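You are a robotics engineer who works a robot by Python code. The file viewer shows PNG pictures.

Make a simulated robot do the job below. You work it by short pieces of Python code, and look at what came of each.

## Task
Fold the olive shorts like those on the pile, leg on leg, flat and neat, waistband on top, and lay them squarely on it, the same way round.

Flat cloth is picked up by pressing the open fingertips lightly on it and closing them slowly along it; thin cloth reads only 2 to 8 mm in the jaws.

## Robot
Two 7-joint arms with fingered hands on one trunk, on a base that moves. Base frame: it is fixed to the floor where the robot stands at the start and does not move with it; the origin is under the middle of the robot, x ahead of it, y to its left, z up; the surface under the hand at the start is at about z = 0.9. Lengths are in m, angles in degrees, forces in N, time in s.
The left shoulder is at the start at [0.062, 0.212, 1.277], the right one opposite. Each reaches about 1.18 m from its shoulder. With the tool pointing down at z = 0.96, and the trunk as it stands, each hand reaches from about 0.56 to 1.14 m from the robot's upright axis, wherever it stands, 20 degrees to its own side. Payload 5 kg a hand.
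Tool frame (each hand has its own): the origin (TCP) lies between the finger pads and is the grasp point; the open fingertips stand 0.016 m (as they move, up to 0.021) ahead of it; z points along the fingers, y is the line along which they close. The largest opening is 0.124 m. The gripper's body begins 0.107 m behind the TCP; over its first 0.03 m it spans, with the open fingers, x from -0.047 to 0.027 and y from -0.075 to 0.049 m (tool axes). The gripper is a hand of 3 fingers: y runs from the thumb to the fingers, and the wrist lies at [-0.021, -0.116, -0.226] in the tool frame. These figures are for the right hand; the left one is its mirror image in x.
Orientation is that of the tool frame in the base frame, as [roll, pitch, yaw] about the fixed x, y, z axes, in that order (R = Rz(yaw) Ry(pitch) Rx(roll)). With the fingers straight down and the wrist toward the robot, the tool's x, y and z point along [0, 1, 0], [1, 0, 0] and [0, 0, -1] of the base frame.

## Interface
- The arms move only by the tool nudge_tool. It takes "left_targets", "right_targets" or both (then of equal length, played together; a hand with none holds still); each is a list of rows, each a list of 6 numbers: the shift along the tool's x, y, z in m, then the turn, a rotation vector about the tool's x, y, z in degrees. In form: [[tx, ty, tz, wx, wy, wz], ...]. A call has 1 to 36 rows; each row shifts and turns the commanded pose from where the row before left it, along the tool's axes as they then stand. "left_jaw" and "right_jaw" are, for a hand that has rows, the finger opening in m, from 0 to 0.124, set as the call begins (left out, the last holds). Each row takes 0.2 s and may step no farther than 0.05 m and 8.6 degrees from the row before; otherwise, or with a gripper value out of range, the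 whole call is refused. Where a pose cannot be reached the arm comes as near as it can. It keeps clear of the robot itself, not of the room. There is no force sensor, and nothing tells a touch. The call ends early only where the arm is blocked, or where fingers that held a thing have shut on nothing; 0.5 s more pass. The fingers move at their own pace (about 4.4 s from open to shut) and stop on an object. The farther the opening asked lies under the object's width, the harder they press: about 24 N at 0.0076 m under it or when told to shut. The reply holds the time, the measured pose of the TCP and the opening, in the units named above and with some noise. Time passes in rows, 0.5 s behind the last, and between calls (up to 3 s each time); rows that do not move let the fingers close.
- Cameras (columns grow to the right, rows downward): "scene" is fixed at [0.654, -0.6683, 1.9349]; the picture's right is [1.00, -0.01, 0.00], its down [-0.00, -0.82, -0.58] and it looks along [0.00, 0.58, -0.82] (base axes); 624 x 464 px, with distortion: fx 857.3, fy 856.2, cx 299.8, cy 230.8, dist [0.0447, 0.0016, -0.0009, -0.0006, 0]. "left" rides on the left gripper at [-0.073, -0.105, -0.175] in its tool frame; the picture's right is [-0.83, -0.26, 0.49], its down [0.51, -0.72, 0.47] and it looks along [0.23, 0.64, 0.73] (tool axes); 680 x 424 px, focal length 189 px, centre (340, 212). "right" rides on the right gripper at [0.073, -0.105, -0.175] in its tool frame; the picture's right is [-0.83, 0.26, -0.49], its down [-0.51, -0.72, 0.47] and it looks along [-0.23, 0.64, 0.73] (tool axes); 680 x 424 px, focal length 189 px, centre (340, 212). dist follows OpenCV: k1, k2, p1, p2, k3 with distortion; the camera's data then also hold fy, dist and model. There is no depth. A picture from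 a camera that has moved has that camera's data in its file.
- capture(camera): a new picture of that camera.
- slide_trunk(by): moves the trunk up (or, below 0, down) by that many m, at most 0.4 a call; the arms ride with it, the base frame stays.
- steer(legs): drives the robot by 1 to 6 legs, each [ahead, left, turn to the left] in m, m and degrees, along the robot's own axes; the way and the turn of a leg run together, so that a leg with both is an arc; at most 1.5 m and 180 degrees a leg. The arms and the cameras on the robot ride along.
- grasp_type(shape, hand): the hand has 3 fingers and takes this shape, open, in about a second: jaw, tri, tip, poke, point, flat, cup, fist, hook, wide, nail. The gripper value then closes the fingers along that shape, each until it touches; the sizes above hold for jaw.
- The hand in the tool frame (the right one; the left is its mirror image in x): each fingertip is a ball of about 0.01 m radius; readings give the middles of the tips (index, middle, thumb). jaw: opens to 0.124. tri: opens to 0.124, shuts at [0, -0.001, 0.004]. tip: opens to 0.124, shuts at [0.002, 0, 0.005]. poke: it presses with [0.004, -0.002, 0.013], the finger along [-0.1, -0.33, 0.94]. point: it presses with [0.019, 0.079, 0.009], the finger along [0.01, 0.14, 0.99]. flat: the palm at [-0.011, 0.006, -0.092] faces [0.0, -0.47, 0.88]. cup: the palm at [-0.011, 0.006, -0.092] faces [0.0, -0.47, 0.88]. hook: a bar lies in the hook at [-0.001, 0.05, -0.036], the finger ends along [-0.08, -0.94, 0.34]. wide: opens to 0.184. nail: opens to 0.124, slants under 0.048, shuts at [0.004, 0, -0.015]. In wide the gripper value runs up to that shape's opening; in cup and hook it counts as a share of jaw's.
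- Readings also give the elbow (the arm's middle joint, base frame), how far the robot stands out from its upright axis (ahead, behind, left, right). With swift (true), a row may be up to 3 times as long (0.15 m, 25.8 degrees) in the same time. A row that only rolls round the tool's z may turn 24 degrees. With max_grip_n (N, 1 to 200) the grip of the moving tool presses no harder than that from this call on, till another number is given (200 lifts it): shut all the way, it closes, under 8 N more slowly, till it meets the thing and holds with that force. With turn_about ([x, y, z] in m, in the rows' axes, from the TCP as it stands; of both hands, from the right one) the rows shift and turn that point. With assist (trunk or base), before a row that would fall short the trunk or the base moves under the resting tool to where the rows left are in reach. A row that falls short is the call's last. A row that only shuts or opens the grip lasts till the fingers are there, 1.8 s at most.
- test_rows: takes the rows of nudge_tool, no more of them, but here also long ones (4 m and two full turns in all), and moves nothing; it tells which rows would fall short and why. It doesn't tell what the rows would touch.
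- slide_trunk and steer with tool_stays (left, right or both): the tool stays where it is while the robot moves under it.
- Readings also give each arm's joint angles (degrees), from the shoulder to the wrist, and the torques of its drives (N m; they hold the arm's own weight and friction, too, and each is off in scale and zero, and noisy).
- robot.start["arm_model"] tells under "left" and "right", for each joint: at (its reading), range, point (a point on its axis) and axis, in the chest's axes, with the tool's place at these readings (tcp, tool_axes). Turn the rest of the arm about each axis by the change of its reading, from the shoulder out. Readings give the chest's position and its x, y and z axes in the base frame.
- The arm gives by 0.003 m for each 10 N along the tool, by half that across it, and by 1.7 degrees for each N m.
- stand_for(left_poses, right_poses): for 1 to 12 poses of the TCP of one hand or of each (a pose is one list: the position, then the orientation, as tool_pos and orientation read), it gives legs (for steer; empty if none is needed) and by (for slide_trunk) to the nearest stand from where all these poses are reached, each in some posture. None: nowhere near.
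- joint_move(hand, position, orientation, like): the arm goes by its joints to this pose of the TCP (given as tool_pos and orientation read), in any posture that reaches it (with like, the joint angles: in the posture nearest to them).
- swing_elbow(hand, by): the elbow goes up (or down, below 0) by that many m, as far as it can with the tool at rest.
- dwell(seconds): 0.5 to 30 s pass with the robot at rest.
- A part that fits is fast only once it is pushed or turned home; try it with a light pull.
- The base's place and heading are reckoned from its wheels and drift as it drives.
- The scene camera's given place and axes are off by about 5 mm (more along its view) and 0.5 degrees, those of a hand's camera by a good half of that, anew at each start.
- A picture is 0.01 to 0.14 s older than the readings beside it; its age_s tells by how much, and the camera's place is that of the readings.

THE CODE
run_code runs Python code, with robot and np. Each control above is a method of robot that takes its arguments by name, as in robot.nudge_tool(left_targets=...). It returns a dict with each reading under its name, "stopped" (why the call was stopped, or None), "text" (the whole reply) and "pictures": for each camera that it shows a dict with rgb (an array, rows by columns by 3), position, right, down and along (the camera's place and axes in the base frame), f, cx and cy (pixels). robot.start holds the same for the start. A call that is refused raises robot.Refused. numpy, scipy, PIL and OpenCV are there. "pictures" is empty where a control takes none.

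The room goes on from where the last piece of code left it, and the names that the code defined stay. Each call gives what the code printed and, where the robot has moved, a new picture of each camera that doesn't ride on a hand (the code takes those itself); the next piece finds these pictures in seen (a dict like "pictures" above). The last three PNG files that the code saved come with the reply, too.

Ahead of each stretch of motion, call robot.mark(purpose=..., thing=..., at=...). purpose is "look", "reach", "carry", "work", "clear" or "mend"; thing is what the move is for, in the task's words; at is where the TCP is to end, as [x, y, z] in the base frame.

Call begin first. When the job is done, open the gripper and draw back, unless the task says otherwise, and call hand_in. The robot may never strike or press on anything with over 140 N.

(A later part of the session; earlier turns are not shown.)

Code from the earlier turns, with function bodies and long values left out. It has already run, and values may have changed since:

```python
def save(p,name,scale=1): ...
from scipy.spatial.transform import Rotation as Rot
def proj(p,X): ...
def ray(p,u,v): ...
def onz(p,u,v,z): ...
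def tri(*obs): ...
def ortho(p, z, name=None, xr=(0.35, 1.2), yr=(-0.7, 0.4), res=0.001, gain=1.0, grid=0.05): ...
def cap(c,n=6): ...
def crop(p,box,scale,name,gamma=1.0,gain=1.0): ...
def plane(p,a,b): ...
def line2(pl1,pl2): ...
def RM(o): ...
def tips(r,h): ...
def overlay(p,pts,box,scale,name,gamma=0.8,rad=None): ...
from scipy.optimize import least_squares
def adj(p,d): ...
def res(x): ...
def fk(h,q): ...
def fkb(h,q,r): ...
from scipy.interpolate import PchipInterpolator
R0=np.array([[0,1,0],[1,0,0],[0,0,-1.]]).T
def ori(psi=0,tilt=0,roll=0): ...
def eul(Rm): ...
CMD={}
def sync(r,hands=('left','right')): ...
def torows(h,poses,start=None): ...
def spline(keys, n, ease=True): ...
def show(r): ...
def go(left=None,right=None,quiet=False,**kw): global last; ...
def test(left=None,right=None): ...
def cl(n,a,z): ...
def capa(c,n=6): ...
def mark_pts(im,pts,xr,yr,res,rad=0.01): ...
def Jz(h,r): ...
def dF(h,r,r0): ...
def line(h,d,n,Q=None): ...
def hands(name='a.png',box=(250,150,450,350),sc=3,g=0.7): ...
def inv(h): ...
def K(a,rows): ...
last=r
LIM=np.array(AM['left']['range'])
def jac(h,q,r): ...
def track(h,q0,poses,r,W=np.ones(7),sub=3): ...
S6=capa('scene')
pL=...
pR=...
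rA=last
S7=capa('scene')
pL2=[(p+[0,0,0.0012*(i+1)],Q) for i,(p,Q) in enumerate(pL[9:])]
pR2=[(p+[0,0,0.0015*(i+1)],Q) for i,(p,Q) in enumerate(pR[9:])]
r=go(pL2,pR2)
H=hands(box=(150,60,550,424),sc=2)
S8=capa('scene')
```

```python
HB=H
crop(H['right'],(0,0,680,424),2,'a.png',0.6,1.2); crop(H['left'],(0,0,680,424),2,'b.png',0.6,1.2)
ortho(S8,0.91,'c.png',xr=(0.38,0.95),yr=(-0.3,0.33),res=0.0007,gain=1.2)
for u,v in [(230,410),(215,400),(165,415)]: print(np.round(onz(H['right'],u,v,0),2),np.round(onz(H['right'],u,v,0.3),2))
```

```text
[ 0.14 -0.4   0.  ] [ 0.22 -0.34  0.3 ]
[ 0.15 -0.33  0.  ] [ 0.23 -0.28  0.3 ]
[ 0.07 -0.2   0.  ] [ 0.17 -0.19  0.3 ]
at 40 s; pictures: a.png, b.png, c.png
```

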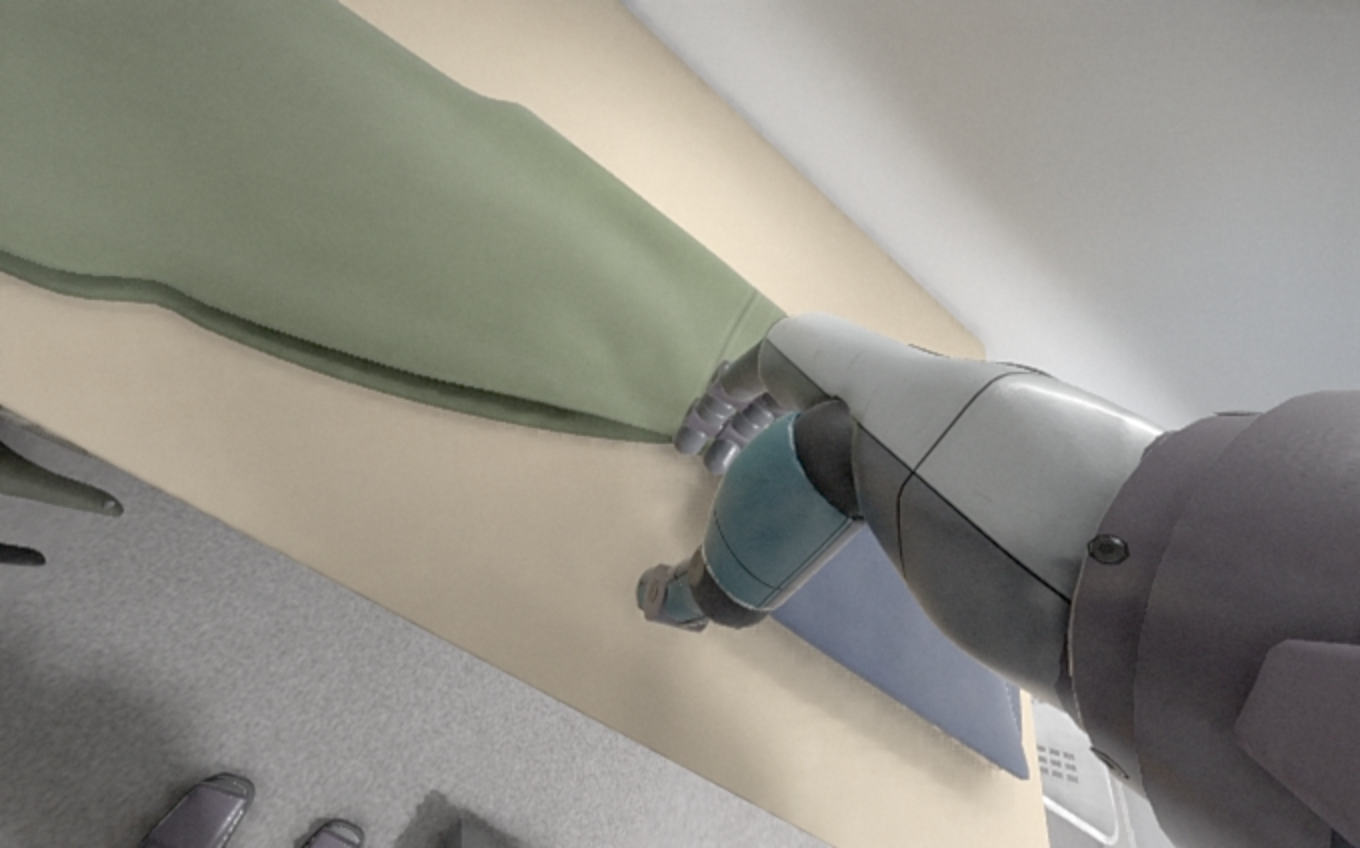

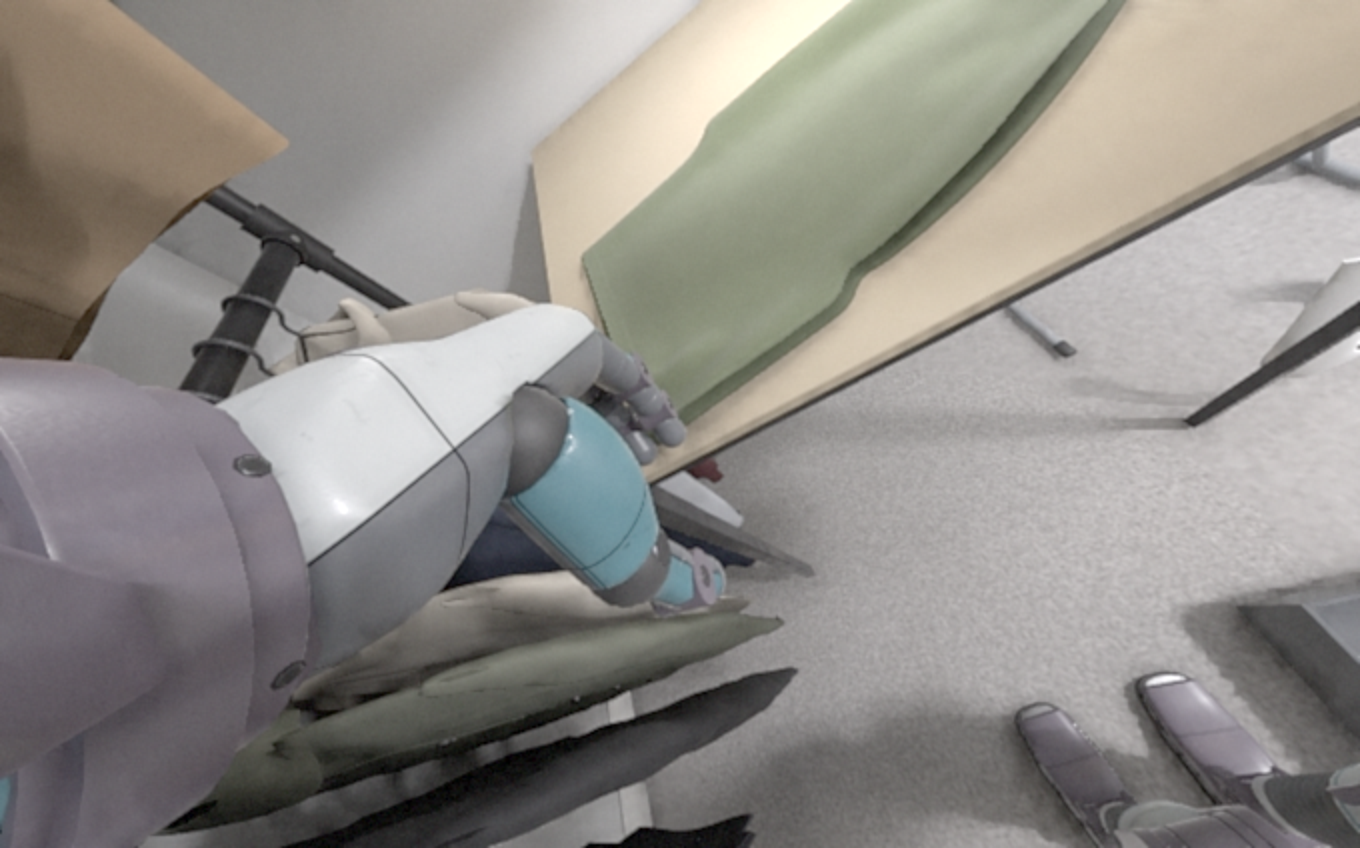

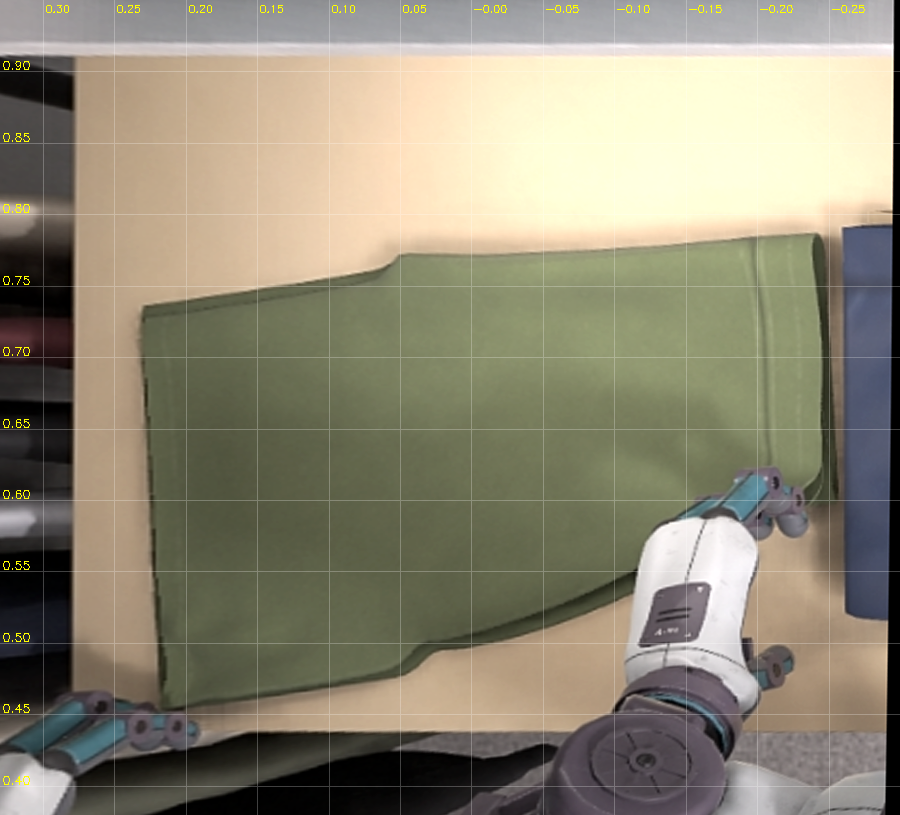

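```python
def boxd(P,lo,hi):
    d=np.maximum(np.maximum(np.array(lo)-P,P-np.array(hi)),0); return np.linalg.norm(d,axis=-1)
OBS={'table':([0.435,-0.62,0.86],[1.14,0.285,0.9]),'shelf':([0.80,-1,1.295],[1.2,0.3,1.33]),'boxes':([0.82,-1,1.33],[1.2,0.3,1.7]),'clothes':([-0.4,0.35,0.2],[0.9,0.9,2]),'pile':([0.515,-0.57,0.9],[0.79,-0.265,0.925])}
def spheres(h,q,r,w=0.02):
    t,Rt,Pj,A=fkb(h,q,r); s=1 if h=='right' else -1; out=[]
    for f in (0.4,0.7): out.append((Pj[1]+(Pj[3]-Pj[1])*f,0.07,'upper'))
    out+=[(Pj[3],0.08,'elbow'),(Pj[4],0.06,'j5'),(Pj[4]+(Pj[5]-Pj[4])*0.42,0.087,'bulb'),(Pj[4]+(Pj[5]-Pj[4])*0.75,0.055,'fore'),(Pj[5],0.083,'wrist')]
    for p,rad,n in [((-0.021,-0.08,-0.178),0.042,'flange'),((0.073,-0.105,-0.175),0.024,'cam'),((-0.01,-0.035,-0.135),0.04,'palm'),((-0.005,0.015,-0.1),0.037,'knuckle'),((0,-0.04,-0.085),0.027,'thumbbase'),((0,0.035+w*0.3,-0.04),0.022,'pip'),((0,-0.02-w*0.35,-0.03),0.015,'thumb')]:
        out.append((t+Rt@(np.array(p)*[s,1,1]),rad,n))
    return out
def simul(pl,pr,r,q0=None,w=0.02,every=3):
    q0=q0 or {h:r[h+'_joint angles'] for h in ('left','right')}
    oL=track('left',q0['left'],pl,r); oR=track('right',q0['right'],pr,r)
    for i,(a,b) in enumerate(zip(oL,oR)):
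        SL,SR=spheres('left',a[0],r,w),spheres('right',b[0],r,w); txt=''
        for Sx in (SL,SR):
            m=min((boxd(p,*OBS[o])-rad,n,o) for p,rad,n in Sx for o in OBS if not(o in('table','pile') and n in('pip','thumb')))
            txt+=' | %.3f %s-%s'%m
        m=min((np.linalg.norm(p-p2)-ra-rb,n,n2) for p,ra,n in SL for p2,rb,n2 in SR)
        if i%every==0 or i==len(pl)-1: print(i,np.round(a[0]).astype(int),np.round(a[1][3],2),'%.3f'%a[2],np.round(b[0]).astype(int),np.round(b[1][3],2),'%.3f'%b[2],txt,'| arms %.3f %s-%s'%m)
    return {'left':oL[-1][0],'right':oR[-1][0]}
AF=0.022; nL,nR=-0.040,-0.252
gL,gR=cl(nL,AF,0.955),cl(nR,AF,0.955); print(gL,gR)
def ss(x): x=np.clip(x,0,1); return x*x*(3-2*x)
N=36
pl0,pr0=CMD['left'][0],CMD['right'][0]
aL=spline([[*pl0,2.6,-6,0],[0.43,0.18,0.985,-10,-3,0],[0.54,0.13,1.0,-40,0,0],[0.66,0.065,0.99,-70,0,0],[*gL,-87.4,0,0]],N)
axh=np.array([0,0.602,0.798])  # wrist roll axis in the tool frame
pos=spline([[*pr0,5,-6,0],[0.54,-0.215,1.0,12,-3,0],[0.535,-0.16,1.03,35,0,0],[0.53,-0.09,1.03,60,0,0],[0.527,-0.03,1.0,82,0,0],[*gR,92.6,0,0]],N)
u=np.clip((np.arange(1,N+1)-1.0)/(N-1.5),0,1); u=0.85*u+0.15*ss(u)
aR=[(p,Q@Rot.from_rotvec(axh*2*np.pi*ui).as_matrix()) for (p,Q),ui in zip(pos,u)]
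print(np.round([np.linalg.norm(x[3:]) for x in torows('right',aR)],1))
qa=simul(aL,aR,last,w=0.08)
```

```text
[0.7385346 0.02015   0.955    ] [0.5267466 0.0104616 0.955    ]
[0.2 8.8 9.  9.  9.1 9.1 9.2 9.2 9.3 9.  8.5 8.1 7.9 7.8 8.  8.1 8.1 8.
 8.1 8.1 8.2 8.2 8.1 8.2 8.3 8.6 8.9 9.  9.  9.  9.  8.9 8.9 8.8 8.7 4.2]
0 [ -1  20  12 141  22 -99  11] [-0.06  0.26  0.92] 0.000 [  48   42  -55  124 -150   89 -123] [ 0.24 -0.63  1.09] 0.000  | 0.005 elbow-clothes | 0.087 knuckle-pile | arms 0.260 cam-cam
3 [   0   21   12  141   23 -100   10] [-0.04  0.27  0.92] 0.000 [  42   42  -46  127 -151   90 -101] [ 0.21 -0.63  1.06] 0.000  | -0.001 elbow-clothes | 0.096 knuckle-pile | arms 0.288 cam-cam
6 [   3   22   12  141   26 -101    8] [-0.03  0.28  0.93] 0.000 [  34   39  -37  130 -153   92  -80] [ 0.18 -0.62  1.03] 0.000  | -0.009 elbow-clothes | 0.103 knuckle-pile | arms 0.316 cam-wrist
9 [   6   24   11  140   30 -100    5] [-0.    0.29  0.93] 0.000 [  27   34  -29  133 -155   94  -59] [ 0.14 -0.58  0.98] 0.000  | -0.020 elbow-clothes | 0.100 knuckle-pile | arms 0.317 cam-wrist
12 [ 10  25   9 136  36 -99   0] [0.03 0.3  0.94] 0.000 [  22   25  -23  134 -155   95  -43] [ 0.11 -0.52  0.94] 0.000  | -0.030 elbow-clothes | 0.096 knuckle-pile | arms 0.297 pip-thumb
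15 [ 17  27   5 129  44 -97 -10] [0.08 0.31 0.95] 0.000 [  19   15  -18  134 -153   98  -28] [ 0.1  -0.44  0.91] 0.000  | -0.039 elbow-clothes | 0.095 knuckle-pile | arms 0.241 pip-thumb
18 [ 26  27  -1 119  51 -96 -20] [0.14 0.31 0.96] 0.000 [  19    3  -16  132 -153  105  -12] [ 0.1  -0.35  0.9 ] 0.000  | -0.038 elbow-clothes | 0.107 knuckle-table | arms 0.187 pip-thumb
21 [ 34  26  -7 108  57 -96 -32] [0.2  0.3  0.98] 0.000 [  20   -8  -13  128 -155  113    5] [ 0.11 -0.26  0.91] 0.000  | -0.025 elbow-clothes | 0.117 knuckle-table | arms 0.148 pip-thumb
24 [ 42  24 -12  97  60 -97 -43] [0.26 0.28 1.01] 0.000 [  22  -14  -13  123 -155  115   28] [ 0.12 -0.21  0.92] 0.035  | -0.006 elbow-clothes | 0.124 knuckle-table | arms 0.125 pip-thumb
27 [ 47  22 -15  89  62 -97 -51] [0.29 0.26 1.03] 0.000 [  25  -14  -15  117 -153  115   56] [ 0.14 -0.2   0.93] 0.034  | 0.012 elbow-clothes | 0.120 bulb-table | arms 0.127 pip-thumb
30 [ 50  20 -18  81  63 -97 -58] [0.31 0.24 1.04] 0.000 [  27  -16  -15  111 -153  115   82] [ 0.16 -0.19  0.94] 0.021  | 0.028 elbow-clothes | 0.111 bulb-table | arms 0.093 bulb-knuckle
33 [ 53  18 -19  76  63 -97 -63] [0.33 0.23 1.05] 0.000 [  29  -20  -12  105 -156  115  104] [ 0.17 -0.16  0.95] 0.014  | 0.039 wrist-shelf | 0.102 bulb-table | arms 0.062 bulb-knuckle
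35 [ 54  18 -20  73  64 -97 -65] [0.34 0.22 1.06] 0.000 [  29  -21  -10  103 -158  115  114] [ 0.17 -0.15  0.96] 0.006  | 0.040 wrist-shelf | 0.097 bulb-table | arms 0.052 bulb-knuckle
at 40 s; pictures: none, as the robot has not moved
```

```python
def ik(h,q0,p,Q,r,elbow=None,like=None):
    def f(q):
        t,Rt,Pj,A=fkb(h,q,r); e=[*(100*(t-p)),*(30*Rot.from_matrix(Q@Rt.T).as_rotvec())]
        if elbow is not None: e+=list(0.3*(Pj[3]-elbow))
        if like is not None: e+=list(0.001*(q-like))
        return e
    s=least_squares(f,np.clip(q0,LIM[:,0]+1,LIM[:,1]-1),bounds=(LIM[:,0],LIM[:,1])); return s.x,np.linalg.norm(s.fun[:6])
def Ry(t): return Rot.from_euler('y',-t,degrees=True).as_matrix()
def Rz(t): return Rot.from_euler('z',t,degrees=True).as_matrix()
half=(nL-nR)/2
def pair(mid,yaw,tilt,lean=0,hw=None):
    # bundle frame: yaw 0 = fold line along y (as on the pile), left hand at +y
    B=Rz(yaw); hw=hw or half
    Lp=np.array(mid)+B@[0,hw,0]; Rp=np.array(mid)+B@[0,-hw,0]
    Rx=Rot.from_euler('x',lean,degrees=True).as_matrix()
    return (Lp,B@Ry(tilt)@Rx@R0),(Rp,B@Ry(tilt)@Rz(180)@R0)
def ppath(keys,n,ease=True):
    Kk=np.array(keys,float); f=PchipInterpolator(np.linspace(0,1,len(Kk)),Kk); s=np.arange(1,n+1)/n
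    if ease: s=0.5*s+0.5*(0.5-0.5*np.cos(np.pi*s))
    o=[pair(k[:3],*k[3:]) for k in f(s)]; return [a for a,b in o],[b for a,b in o]
M0=cl((nL+nR)/2,AF,0.92); print(M0)
(pl_,Ql),(pr_,Qr)=pair(M0,-87.4,0); print(pl_,np.round(Ql-ori(-87.4),3).max(),pr_,np.round(Qr-ori(92.6),3).max())
YP=-0.405
liftK=[[*M0,-87.4,0,0],[M0[0]-0.015,M0[1],1.0,-86,0,0],[M0[0]-0.045,M0[1],1.1,-82,0,0],[M0[0]-0.06,M0[1]-0.01,1.2,-76,0,0]]
carK=[liftK[-1],[0.60,-0.12,1.215,-50,12,0],[0.66,-0.28,1.215,-20,33,0],[0.79,YP,1.195,0.8,52,0]]
layK=[carK[-1],[0.70,YP,1.125,0.8,50,0],[0.61,YP,1.035,0.8,47,0],[0.54,YP,0.955,0.8,45,0]]
A1=ppath(liftK,10);A2=ppath(carK,15);A3=ppath(layK,12)
PL=A1[0]+A2[0]+A3[0]; PR=A1[1]+A2[1]+A3[1]
for eL,eR in [((0.33,0.2,1.0),(0.25,-0.55,1.1)),((0.3,0.33,1.15),(0.25,-0.62,1.3))]:
    qL_,e1=ik('left',[54,18,-20,73,64,-97,-65],pl_,Ql,last,elbow=np.array(eL))
    qR_,e2=ik('right',[55,35,-55,110,-150,85,150],pr_,Qr,last,elbow=np.array(eR))
    print('pick',np.round(qL_),round(e1,3),np.round(qR_),round(e2,3))
    simul(PL,PR,last,{'left':qL_,'right':qR_})
```

```text
[0.6326406 0.0153058 0.92     ]
[0.73853148 0.02011428 0.92      ] 0.0 [0.52674972 0.01049732 0.92      ] 0.0
pick [ 51.  13. -13.  71.  56. -99. -70.] 0.0 [  59.   23.  -64.  101. -109.   69.  151.] 0.0
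0 [  51   13  -13   72   56 -100  -69] [0.33 0.19 1.04] 0.000 [  59   23  -64  102 -109   70  152] [ 0.35 -0.49  1.08] 0.000  | 0.061 wrist-shelf | 0.091 thumbbase-table | arms 0.039 bulb-knuckle
3 [  53   14  -11   80   58 -106  -61] [0.34 0.2  1.05] 0.000 [  63   23  -62  107 -105   75  156] [ 0.37 -0.49  1.11] 0.000  | 0.006 wrist-shelf | 0.140 elbow-table | arms 0.041 bulb-knuckle
6 [  56   14   -8   91   60 -114  -47] [0.35 0.2  1.07] 0.000 [ 70  23 -57 113 -97  83 160] [ 0.4  -0.49  1.16] 0.000  | 0.029 wrist-shelf | 0.180 elbow-table | arms 0.058 bulb-knuckle
9 [  61   17  -10   95   64 -115  -36] [0.37 0.22 1.1 ] 0.002 [ 76  23 -53 114 -88  88 159] [ 0.41 -0.49  1.2 ] 0.000  | 0.048 elbow-clothes | 0.210 elbow-pile | arms 0.084 bulb-knuckle
12 [  59   14   -9  100   59 -110  -27] [0.37 0.2  1.08] 0.000 [ 77  27 -52 111 -80  96 146] [ 0.41 -0.53  1.22] 0.000  | 0.067 elbow-clothes | 0.191 wrist-boxes | arms 0.115 bulb-knuckle
15 [  53    9  -10  110   44 -100  -11] [0.34 0.16 1.04] 0.000 [ 80  34 -52 107 -77 110 122] [ 0.39 -0.57  1.25] 0.000  | 0.080 pip-shelf | 0.154 wrist-boxes | arms 0.117 cam-knuckle
18 [ 44  -1 -20 119   9 -83   6] [0.29 0.07 0.99] 0.000 [ 85  45 -57 105 -88 115  82] [ 0.35 -0.65  1.29] 0.002  | 0.075 pip-shelf | 0.133 wrist-boxes | arms 0.117 cam-knuckle
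21 [ 40 -10 -29 110 -24 -65  21] [ 0.25 -0.01  0.97] 0.000 [  85   51  -58   98 -103  106   49] [ 0.31 -0.69  1.3 ] 0.000  | 0.047 pip-shelf | 0.089 thumb-shelf | arms 0.117 cam-knuckle
24 [ 40 -17 -31  96 -47 -53  36] [ 0.25 -0.06  0.99] 0.000 [  84   51  -59   88 -109   95   30] [ 0.31 -0.69  1.29] 0.000  | 0.025 pip-shelf | 0.026 thumbbase-shelf | arms 0.117 cam-knuckle
27 [ 33 -15 -34 102 -49 -55  37] [ 0.2  -0.06  0.96] 0.000 [  79   57  -59   98 -108   93   34] [ 0.27 -0.72  1.28] 0.000  | 0.086 pip-shelf | 0.089 thumbbase-shelf | arms 0.117 cam-knuckle
30 [ 22 -13 -39 108 -55 -55  40] [ 0.11 -0.04  0.92] 0.000 [  71   64  -60  109 -108   88   40] [ 0.21 -0.75  1.27] 0.000  | 0.113 bulb-table | 0.154 wrist-shelf | arms 0.117 cam-knuckle
33 [ 11  -9 -44 111 -62 -53  47] [ 0.03 -0.01  0.9 ] 0.000 [  63   70  -63  117 -110   82   44] [ 0.16 -0.77  1.26] 0.000  | 0.083 thumbbase-pile | 0.099 knuckle-pile | arms 0.117 cam-knuckle
36 [  6  -7 -45 111 -67 -52  53] [-0.01  0.01  0.89] 0.000 [  59   73  -65  120 -113   77   46] [ 0.13 -0.78  1.26] 0.000  | 0.060 thumbbase-table | 0.069 knuckle-pile | arms 0.117 cam-knuckle
pick [ 65.  32. -55.  71.  90. -74. -62.] 0.0 [ 83.  27. -95. 101. -94.  45. 157.] 0.0
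0 [ 66  33 -54  72  90 -75 -61] [0.35 0.33 1.15] 0.000 [ 84  27 -95 102 -94  46 158] [ 0.42 -0.52  1.24] 0.000  | -0.056 elbow-clothes | 0.091 thumbbase-table | arms 0.113 bulb-knuckle
3 [ 68  36 -53  80  91 -78 -53] [0.35 0.35 1.17] 0.000 [ 89  29 -92 107 -90  50 160] [ 0.42 -0.53  1.28] 0.000  | -0.080 elbow-clothes | 0.169 thumbbase-table | arms 0.117 cam-knuckle
6 [ 73  41 -50  91  93 -81 -40] [0.34 0.39 1.21] 0.000 [ 96  31 -87 113 -81  57 160] [ 0.42 -0.55  1.33] 0.000  | -0.080 elbow-clothes | 0.200 wrist-shelf | arms 0.117 cam-knuckle
9 [ 77  42 -49  95  93 -84 -30] [0.35 0.39 1.24] 0.000 [100  32 -82 114 -72  63 155] [ 0.42 -0.56  1.37] 0.000  | -0.080 elbow-clothes | 0.214 wrist-shelf | arms 0.117 cam-knuckle
12 [ 76  43 -48 100  87 -77 -16] [0.34 0.4  1.24] 0.000 [100  36 -80 111 -65  74 139] [ 0.4  -0.58  1.37] 0.000  | -0.080 elbow-clothes | 0.191 wrist-boxes | arms 0.117 cam-knuckle
15 [ 73  42 -49 110  67 -67  11] [0.34 0.39 1.21] 0.000 [102  41 -81 107 -64  90 115] [ 0.38 -0.62  1.38] 0.000  | -0.080 elbow-clothes | 0.154 wrist-boxes | arms 0.117 cam-knuckle
18 [ 66  30 -52 119  22 -71  46] [0.36 0.31 1.14] 0.000 [104  50 -82 105 -78 101  80] [ 0.33 -0.67  1.39] 0.000  | -0.035 elbow-clothes | 0.133 wrist-boxes | arms 0.117 cam-knuckle
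21 [ 64  15 -59 110 -12 -77  59] [0.38 0.19 1.1 ] 0.000 [103  55 -83  98 -93  94  50] [ 0.3  -0.7   1.38] 0.000  | 0.047 pip-shelf | 0.089 thumb-shelf | arms 0.117 cam-knuckle
24 [ 64   6 -63  96 -29 -76  67] [0.39 0.11 1.1 ] 0.000 [101  55 -83  88 -98  84  33] [ 0.3  -0.7   1.37] 0.000  | 0.025 pip-shelf | 0.026 thumbbase-shelf | arms 0.117 cam-knuckle
27 [ 60   8 -65 102 -32 -80  68] [0.37 0.12 1.07] 0.000 [ 98  60 -84  98 -99  83  37] [ 0.26 -0.73  1.36] 0.000  | 0.086 pip-shelf | 0.089 thumbbase-shelf | arms 0.117 cam-knuckle
30 [ 52   9 -70 108 -38 -85  70] [0.33 0.14 1.02] 0.000 [  93   67  -87  109 -102   79   42] [ 0.21 -0.76  1.34] 0.000  | 0.083 elbow-table | 0.154 wrist-shelf | arms 0.117 cam-knuckle
33 [ 45  11 -76 111 -44 -88  74] [0.28 0.15 0.98] 0.000 [  87   72  -91  117 -106   74   46] [ 0.17 -0.78  1.32] 0.000  | 0.083 thumbbase-pile | 0.099 knuckle-pile | arms 0.117 cam-knuckle
36 [ 41  12 -79 111 -48 -89  77] [0.25 0.15 0.96] 0.000 [  83   74  -93  120 -110   70   49] [ 0.15 -0.78  1.32] 0.000  | 0.060 thumbbase-table | 0.069 knuckle-pile | arms 0.117 cam-knuckle
at 40 s; pictures: none, as the robot has not moved
```

```python
gL=cl(nL,AF,0.955); gR=cl(nR,AF,0.985)
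N=16
aL=spline([[*pl0,2.6,-6,0],[0.44,0.17,0.972,-2,2,0],[0.55,0.11,0.98,-22,6,0],[0.665,0.055,0.972,-55,4,0],[*gL,-87.4,0,0]],N)
aR=spline([[*pr0,5,-6,0],[0.533,-0.226,0.985,8,-5,0],[0.53,-0.215,1.02,16,-3,0],[0.53,-0.195,1.03,24,0,0]],N)
print(np.round([np.linalg.norm(x[3:]) for x in torows('left',aL)],1).max())
qa=simul(aL,aR,last,w=0.08)
qRp,e=ik('right',[55,25,-58,101,-115,72,148],gR,ori(92.6),last,elbow=np.array([0.25,-0.45,1.02])); print(np.round(qRp,1),e)
for s in np.linspace(0,1,11):
    q=qa['right']+(qRp-qa['right'])*s; SR=spheres('right',q,last,0.08); SL=spheres('left',qa['left'],last,0.08)
    t,Rt,Pj,A=fkb('right',q,last)
    print(round(s,1),np.round(t,3),'low',round(min(p[2]-rad for p,rad,n in SR if p[0]>0.4),3),round(min((t+Rt@[0,y,0.005])[2]-0.015 for y in(-.05,.05)),3),'arms %.3f %s %s'%min((np.linalg.norm(p-p2)-ra-rb,n,n2) for p,ra,n in SL for p2,rb,n2 in SR))
liftK=[[*M0,-87.4,0,0],[M0[0]-0.028,M0[1],0.99,-87,1,0],[M0[0]-0.055,M0[1],1.09,-84,6,0],[M0[0]-0.065,M0[1]-0.01,1.2,-78,13,0]]
carK=[liftK[-1],[0.60,-0.12,1.215,-50,24,0],[0.66,-0.28,1.215,-20,38,0],[0.785,YP,1.195,0.8,52,0]]
layK=[carK[-1],[0.70,YP,1.125,0.8,50,0],[0.61,YP,1.035,0.8,47,0],[0.54,YP,0.955,0.8,45,0]]
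A1=ppath(liftK,10);A2=ppath(carK,15);A3=ppath(layK,12)
PL=[(pl_,Ql)]+A1[0]+A2[0]+A3[0]; PR=[(pr_,Qr)]+A1[1]+A2[1]+A3[1]
simul(PL,PR,last,{'left':qa['left'],'right':qRp})
```

```text
10.9
0 [ -1  20  12 141  21 -98  11] [-0.06  0.26  0.92] 0.000 [  48   43  -55  124 -150   89 -123] [ 0.24 -0.63  1.09] 0.000  | 0.007 elbow-clothes | 0.087 knuckle-pile | arms 0.259 cam-cam
3 [  2  20  10 141  21 -95   9] [-0.03  0.26  0.92] 0.000 [  50   43  -54  126 -148   90 -124] [ 0.24 -0.64  1.09] 0.000  | 0.008 elbow-clothes | 0.109 knuckle-pile | arms 0.246 cam-cam
6 [ 12  21   3 133  27 -89   2] [0.04 0.27 0.92] 0.000 [  51   44  -53  128 -145   90 -126] [ 0.25 -0.64  1.1 ] 0.000  | 0.003 elbow-clothes | 0.136 thumbbase-pile | arms 0.217 cam-cam
9 [ 29  23  -7 111  46 -86 -20] [0.17 0.28 0.96] 0.000 [  53   44  -52  129 -142   88 -131] [ 0.26 -0.65  1.12] 0.000  | -0.006 elbow-clothes | 0.160 thumbbase-pile | arms 0.206 pip-pip
12 [ 45  21 -16  88  60 -91 -47] [0.28 0.26 1.02] 0.000 [  54   44  -52  130 -141   85 -135] [ 0.26 -0.65  1.12] 0.000  | 0.015 elbow-clothes | 0.169 thumbbase-pile | arms 0.179 pip-pip
15 [ 54  18 -22  73  65 -96 -64] [0.34 0.23 1.06] 0.000 [  54   44  -53  130 -141   83 -137] [ 0.26 -0.65  1.12] 0.000  | 0.040 elbow-clothes | 0.172 thumbbase-pile | arms 0.175 pip-pip
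[  49.    13.2  -44.3  104.1 -118.1   89.   148.4] 6.682408072130842e-05
0.0 [ 0.53  -0.195  1.03 ] low 1.045 1.01 arms 0.175 pip pip
0.1 [ 0.536 -0.151  1.033] low 1.042 1.008 arms 0.156 pip pip
0.2 [ 0.552 -0.115  1.041] low 1.03 1.005 arms 0.142 pip pip
0.3 [ 0.574 -0.088  1.048] low 1.013 0.999 arms 0.134 pip pip
0.4 [ 0.596 -0.072  1.049] low 0.995 0.99 arms 0.131 pip pip
0.5 [ 0.612 -0.065  1.041] low 0.98 0.978 arms 0.112 knuckle thumb
0.6 [ 0.618 -0.06   1.027] low 0.972 0.967 arms 0.097 knuckle thumb
0.7 [ 0.61  -0.054  1.008] low 0.972 0.958 arms 0.099 knuckle thumb
0.8 [ 0.589 -0.042  0.992] low 0.979 0.954 arms 0.113 pip thumb
0.9 [ 0.559 -0.02   0.983] low 0.991 0.957 arms 0.081 bulb knuckle
1.0 [0.527 0.01  0.985] low 1.0 0.965 arms 0.047 bulb knuckle
0 [ 53  18 -22  71  64 -93 -67] [0.33 0.23 1.05] 0.000 [  45   14  -46  101 -120   84  144] [ 0.28 -0.42  0.99] 0.000  | 0.043 elbow-clothes | 0.074 j5-table | arms 0.057 bulb-knuckle
3 [ 52  20 -20  79  66 -97 -61] [0.33 0.24 1.05] 0.000 [  47   14  -45  107 -120   89  149] [ 0.3  -0.42  1.  ] 0.000  | 0.030 elbow-clothes | 0.094 elbow-table | arms 0.058 bulb-knuckle
6 [  53   21  -15   89   71 -103  -50] [0.33 0.25 1.06] 0.000 [  55   12  -45  113 -115  101  159] [ 0.35 -0.4   1.05] 0.000  | 0.015 elbow-clothes | 0.092 elbow-table | arms 0.069 bulb-knuckle
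9 [  56   21   -9   95   76 -105  -40] [0.34 0.26 1.08] 0.000 [  65    8  -43  113 -106  112  163] [ 0.4  -0.38  1.11] 0.000  | 0.014 elbow-clothes | 0.137 elbow-table | arms 0.091 bulb-knuckle
12 [  55   20   -7  100   72 -100  -32] [0.34 0.25 1.07] 0.000 [ 71  13 -44 112 -98 115 157] [ 0.42 -0.41  1.15] 0.001  | 0.023 elbow-clothes | 0.169 elbow-pile | arms 0.117 cam-knuckle
15 [ 50  15  -8 110  57 -90 -17] [0.32 0.21 1.03] 0.000 [ 78  26 -49 112 -87 115 135] [ 0.41 -0.51  1.22] 0.002  | 0.056 elbow-clothes | 0.198 wrist-boxes | arms 0.117 cam-knuckle
18 [ 43   5 -16 120  23 -79   1] [0.28 0.13 0.98] 0.000 [ 84  41 -56 110 -89 115  97] [ 0.36 -0.63  1.28] 0.003  | 0.083 pip-shelf | 0.168 wrist-boxes | arms 0.117 cam-knuckle
21 [ 38  -8 -27 115 -16 -66  15] [0.25 0.01 0.96] 0.000 [  84   50  -57  104 -101  109   59] [ 0.31 -0.68  1.29] 0.000  | 0.063 pip-shelf | 0.119 thumb-shelf | arms 0.117 cam-knuckle
24 [ 38 -17 -30 101 -42 -54  30] [ 0.23 -0.06  0.98] 0.000 [  83   52  -57   92 -108   98   35] [ 0.3  -0.69  1.29] 0.000  | 0.031 pip-shelf | 0.049 thumbbase-shelf | arms 0.117 cam-knuckle
27 [ 34 -18 -31 100 -49 -52  34] [ 0.21 -0.07  0.97] 0.000 [  81   55  -57   94 -109   95   33] [ 0.28 -0.7   1.28] 0.000  | 0.061 pip-shelf | 0.065 thumbbase-shelf | arms 0.117 cam-knuckle
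30 [ 24 -16 -36 106 -54 -53  37] [ 0.13 -0.06  0.93] 0.000 [  73   62  -58  105 -108   91   38] [ 0.23 -0.74  1.27] 0.000  | 0.112 bulb-table | 0.129 wrist-shelf | arms 0.117 cam-knuckle
33 [ 12 -13 -41 110 -61 -51  43] [ 0.04 -0.04  0.91] 0.000 [  64   69  -60  115 -110   84   42] [ 0.17 -0.77  1.26] 0.000  | 0.102 thumbbase-pile | 0.120 knuckle-pile | arms 0.117 cam-knuckle
36 [  5 -10 -43 111 -67 -49  50] [-0.02 -0.02  0.9 ] 0.000 [  59   72  -63  119 -113   79   45] [ 0.14 -0.78  1.26] 0.000  | 0.065 thumbbase-pile | 0.074 knuckle-pile | arms 0.117 cam-knuckle
37 [  4  -9 -43 111 -68 -49  51] [-0.03 -0.01  0.9 ] 0.000 [  57   72  -64  120 -114   78   46] [ 0.13 -0.78  1.26] 0.000  | 0.060 thumbbase-table | 0.069 knuckle-pile | arms 0.117 cam-knuckle
at 40 s; pictures: none, as the robot has not moved
```

```python
N=21
aL=spline([[*pl0,2.6,-6,0],[0.44,0.165,0.972,-4,2,0],[0.55,0.10,0.98,-24,6,0],[0.665,0.05,0.972,-56,4,0],[*gL,-87.4,0,0]],N)
aR=spline([[*pr0,5,-6,0],[0.533,-0.226,0.985,8,-5,0],[0.53,-0.215,1.02,16,-3,0],[0.53,-0.195,1.03,24,0,0]],N)
print(np.round([np.linalg.norm(x[3:]) for x in torows('left',aL)],1).max())
qa=simul(aL,aR,last,w=0.08,every=4)
txt=robot.test_rows(left_targets=torows('left',aL),right_targets=torows('right',aR))['text']; print(txt[:200])
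if txt.startswith('every'):
    robot.mark(purpose='reach',thing='middle of the olive shorts, both edges',at=list(cl(nL,AF,0.922)))
    r=go(aL,aR,left_jaw=0.08,right_jaw=0.08)
    P9={c:capa(c) for c in ['scene','left','right']}
    crop(P9['left'],(0,0,680,424),2,'a.png',0.7,1.1); crop(P9['right'],(0,0,680,424),2,'b.png',0.7,1.1)
    overlay(P9['scene'],np.vstack([tips(r,'left'),tips(r,'right')]),(130,110,450,464),3,'c.png',rad=0.01)
```

```text
8.0
0 [ -1  20  12 141  21 -98  11] [-0.06  0.26  0.92] 0.000 [  48   43  -55  124 -150   88 -123] [ 0.24 -0.63  1.08] 0.000  | 0.007 elbow-clothes | 0.085 knuckle-pile | arms 0.259 cam-cam
4 [  2  20  10 141  22 -95   9] [-0.04  0.26  0.92] 0.000 [  49   43  -54  126 -148   90 -124] [ 0.24 -0.64  1.09] 0.000  | 0.006 elbow-clothes | 0.107 knuckle-pile | arms 0.247 cam-cam
8 [ 11  21   3 133  28 -90   1] [0.04 0.27 0.92] 0.000 [  51   44  -53  128 -145   90 -126] [ 0.25 -0.64  1.1 ] 0.000  | 0.003 elbow-clothes | 0.135 thumbbase-pile | arms 0.215 cam-cam
12 [ 29  23  -7 112  46 -86 -20] [0.17 0.27 0.96] 0.000 [  53   44  -52  129 -142   88 -131] [ 0.26 -0.65  1.11] 0.000  | -0.004 elbow-clothes | 0.160 thumbbase-pile | arms 0.199 pip-pip
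16 [ 45  21 -16  88  60 -91 -47] [0.28 0.25 1.02] 0.000 [  54   44  -52  130 -141   86 -135] [ 0.26 -0.65  1.12] 0.000  | 0.016 elbow-clothes | 0.169 thumbbase-pile | arms 0.177 pip-pip
20 [ 54  18 -22  73  65 -96 -64] [0.34 0.23 1.06] 0.000 [  54   44  -53  130 -141   83 -137] [ 0.26 -0.65  1.12] 0.000  | 0.040 wrist-shelf | 0.172 thumbbase-pile | arms 0.175 pip-pip
every row is in reach
left fingertips at the last pose, as now bent (base frame): [[0.731, -0.025, 0.951], [0.755, -0.024, 0.951], [0.736, 0.066, 0.951]]
right fingertips at the last pose, as now bent
stopped None t 44.4 base [-0.021, -0.1184, -0.1] chest [-0.0238, -0.12, 1.3693]
left [0.7375, 0.0197, 0.9555] [-180.0, 0.1, 2.5] w 0.08 err mm [-1.  -0.4  0.5] 
   q [54.5, 18.8, -22.0, 73.3, 65.5, -95.7, -64.0] 
   tq [60.62, 7.39, 13.41, 17.85, 1.41, 0.05, 0.13] elbow [0.3389, 0.2321, 1.0601] 
   tips [[-0.0087, 0.0489, 0.005], [0.0157, 0.0493, 0.005], [0.0, -0.0511, 0.0036]]
right [0.5337, -0.197, 1.0285] [180.0, 0.1, 114.1] w 0.0812 err mm [ 3.7 -2.  -1.5] 
   q [54.1, 44.4, -52.9, 129.3, -140.4, 82.8, -137.4] 
   tq [38.7, 13.17, 9.87, 5.69, -0.82, -1.22, -0.3] elbow [0.26, -0.6472, 1.1191] 
   tips [[0.0081, 0.0496, 0.0047], [-0.0157, 0.0489, 0.0046], [-0.001, -0.0508, 0.0036]]
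at 44 s; pictures: scene, a.png, b.png, c.png
```

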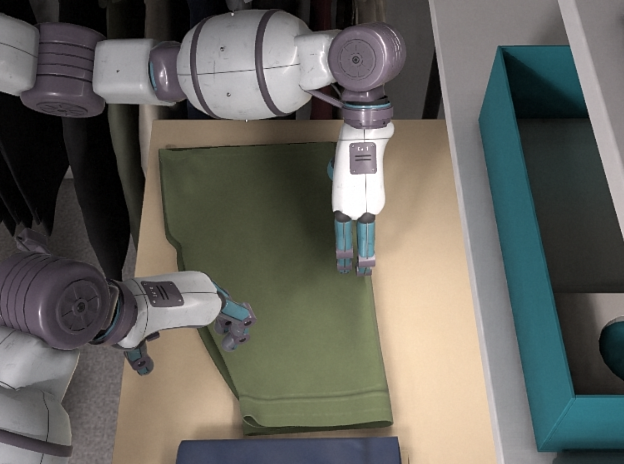

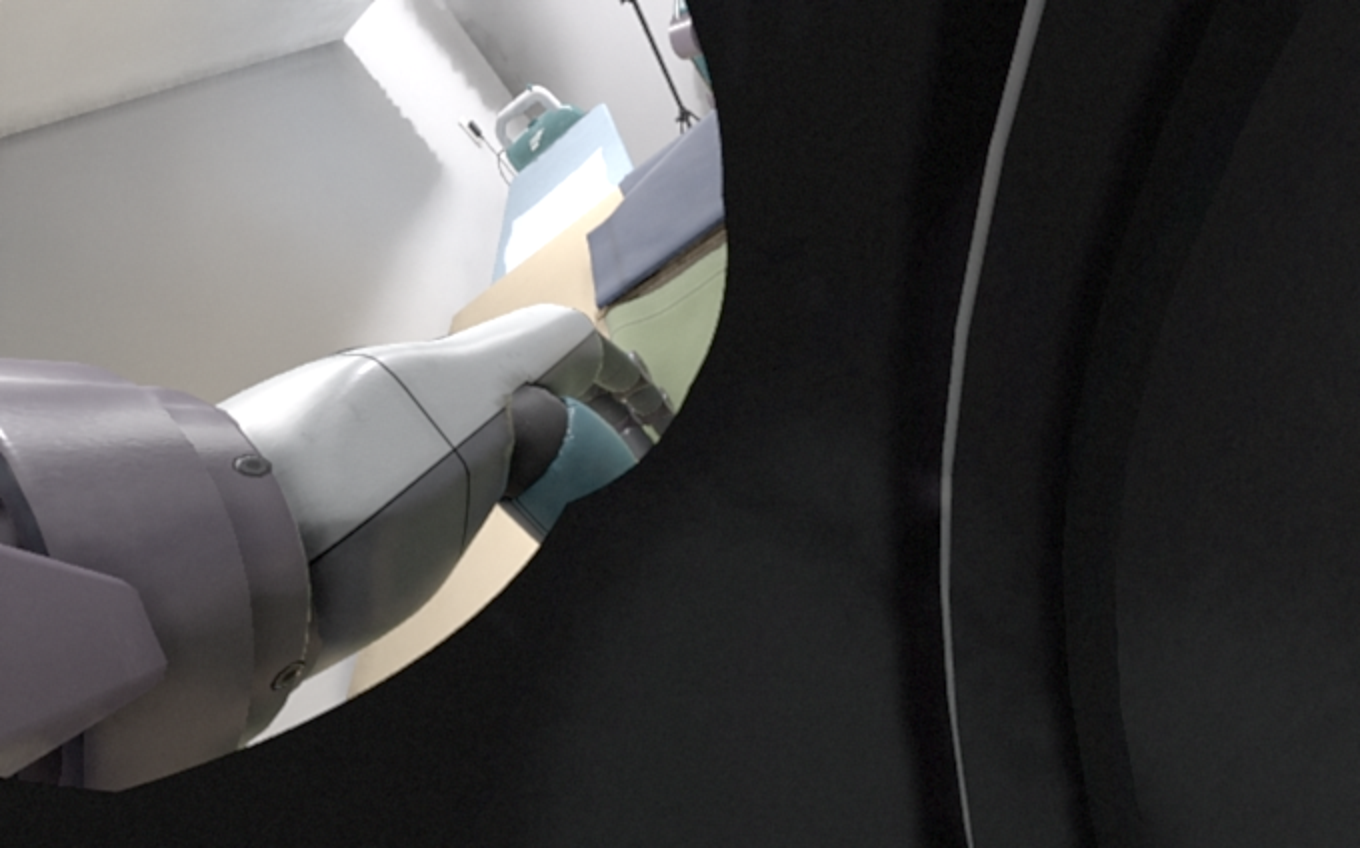

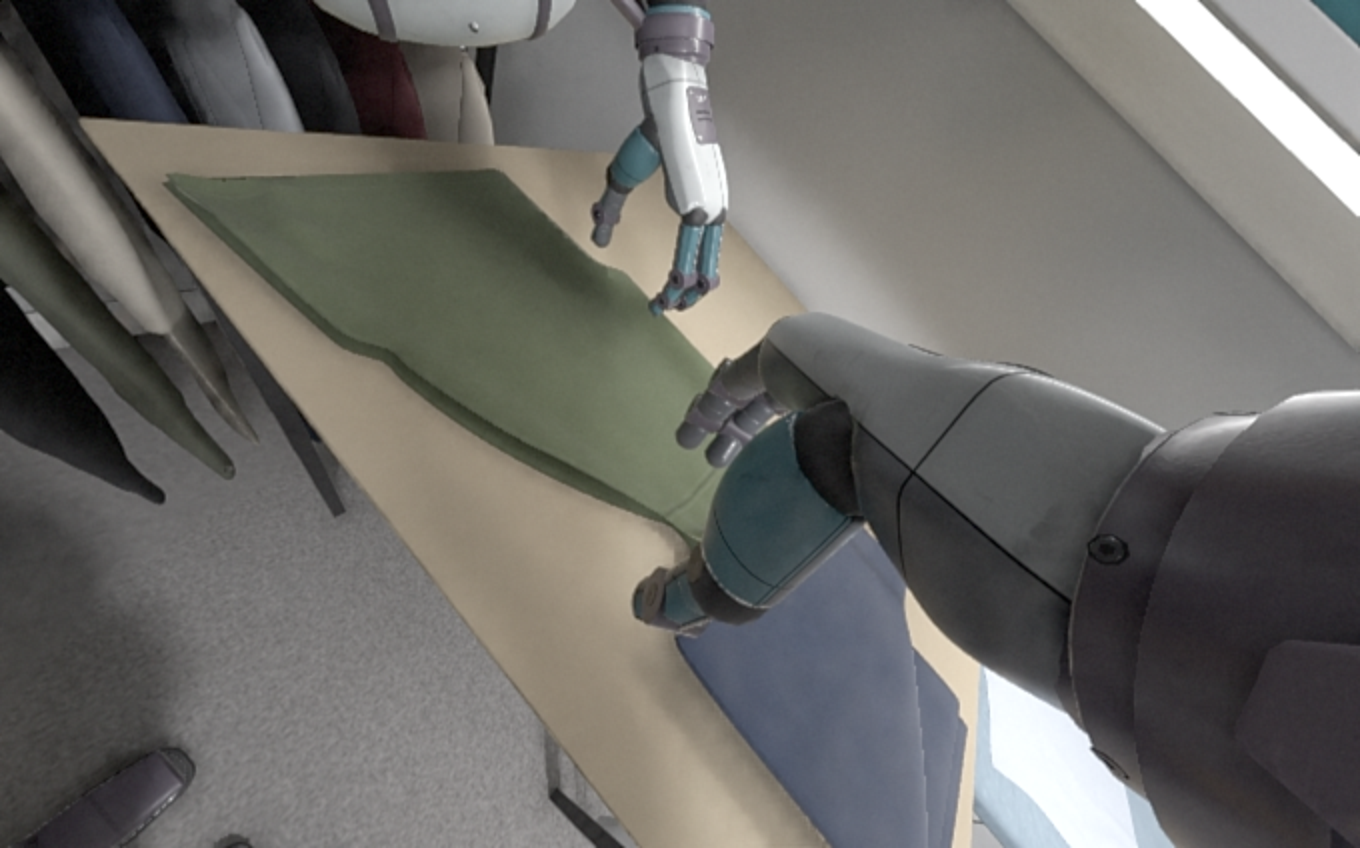

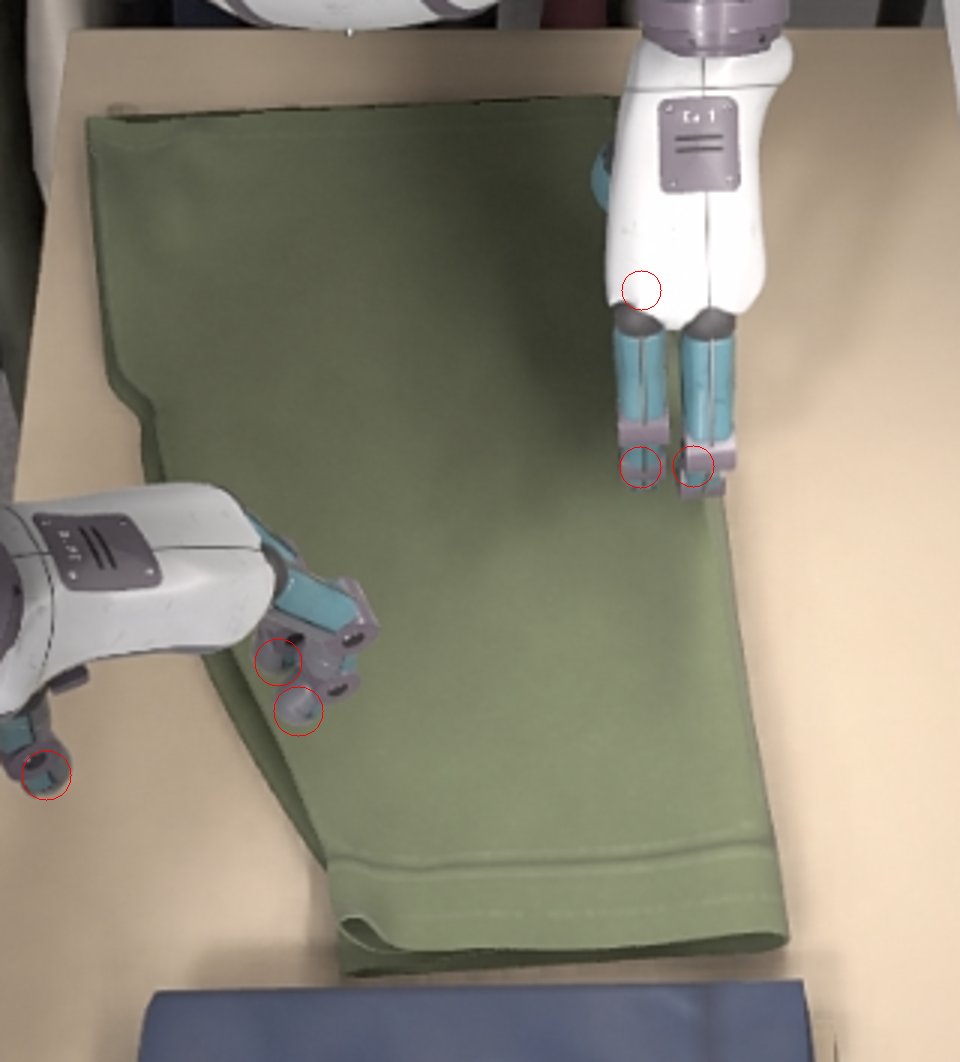

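```python
gR=cl(nR,AF,0.98)
qRp,e=ik('right',[59,23,-64,101,-109,69,151],gR,ori(92.6),last,elbow=np.array([0.36,-0.48,1.09])); print(np.round(qRp,1),e)
q0=np.array(last['right_joint angles']); SL=spheres('left',last['left_joint angles'],last,0.08); ok=True
for s in np.linspace(0,1,11):
    q=q0+(qRp-q0)*s; SR=spheres('right',q,last,0.08); t,Rt,Pj,A=fkb('right',q,last)
    low=min(min(p[2]-rad for p,rad,n in SR if p[0]>0.4),min((t+Rt@[0,y,0.005])[2]-0.015 for y in(-.05,.05)))
    m=min((np.linalg.norm(p-p2)-ra-rb,n,n2) for p,ra,n in SL for p2,rb,n2 in SR)
    print(round(s,1),np.round(t,3),'low %.3f'%low,'arms %.3f %s %s'%m); ok&=low>0.94 and m[0]>0.03
if ok:
    robot.mark(purpose='reach',thing='outer edge of the olive shorts at the middle',at=list(cl(nR,AF,0.922)))
    r=robot.joint_move(hand='right',position=[float(v) for v in gR],orientation=[float(v) for v in eul(ori(92.6))],like=[float(v) for v in qRp]); last=r; sync(r,['right']); show(r)
    P10={c:capa(c) for c in ['scene','right']}
    crop(P10['right'],(0,0,680,424),2,'b.png',0.7,1.1)
```

```text
[  60.8   22.1  -60.7  104.  -108.1   74.3  154.3] 5.978431242797747e-06
0.0 [ 0.534 -0.197  1.028] low 1.008 arms 0.172 pip pip
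0.1 [ 0.537 -0.152  1.03 ] low 1.005 arms 0.153 pip pip
0.2 [ 0.55  -0.114  1.037] low 1.001 arms 0.139 pip pip
0.3 [ 0.57  -0.086  1.044] low 0.994 arms 0.131 pip pip
0.4 [ 0.591 -0.069  1.044] low 0.984 arms 0.129 pip pip
0.5 [ 0.607 -0.06   1.036] low 0.973 arms 0.111 knuckle thumb
0.6 [ 0.613 -0.055  1.021] low 0.961 arms 0.096 knuckle thumb
0.7 [ 0.606 -0.05   1.002] low 0.953 arms 0.098 knuckle thumb
0.8 [ 0.586 -0.038  0.986] low 0.950 arms 0.112 pip thumb
0.9 [ 0.558 -0.019  0.978] low 0.952 arms 0.084 bulb knuckle
1.0 [0.527 0.01  0.98 ] low 0.960 arms 0.049 bulb knuckle
stopped None t 52.0 base [-0.021, -0.1184, -0.1] chest [-0.0239, -0.1198, 1.3693]
left [0.7375, 0.02, 0.9555] [-180.0, 0.1, 2.6] w 0.08 err mm [-1.  -0.1  0.5] 
   q [54.4, 18.8, -22.0, 73.4, 65.5, -95.6, -64.0] 
   tq [61.71, 6.55, 14.04, 16.19, 1.16, -0.16, 0.23] elbow [0.338, 0.2321, 1.06] 
   tips [[-0.0087, 0.0489, 0.005], [0.0157, 0.0493, 0.005], [0.0, -0.0511, 0.0036]]
right [0.5262, 0.0108, 0.9796] [179.9, -0.1, -177.4] w 0.0812 err mm [0. 0. 0.] 
   q [60.4, 21.9, -60.1, 104.0, -108.3, 74.7, 154.3] 
   tq [49.02, 1.18, 9.4, 7.08, 0.78, -1.35, -0.45] elbow [0.355, -0.4818, 1.0859] 
   tips [[0.0081, 0.0496, 0.0047], [-0.0157, 0.0489, 0.0046], [-0.001, -0.0508, 0.0036]]
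at 52 s; pictures: scene, b.png
```

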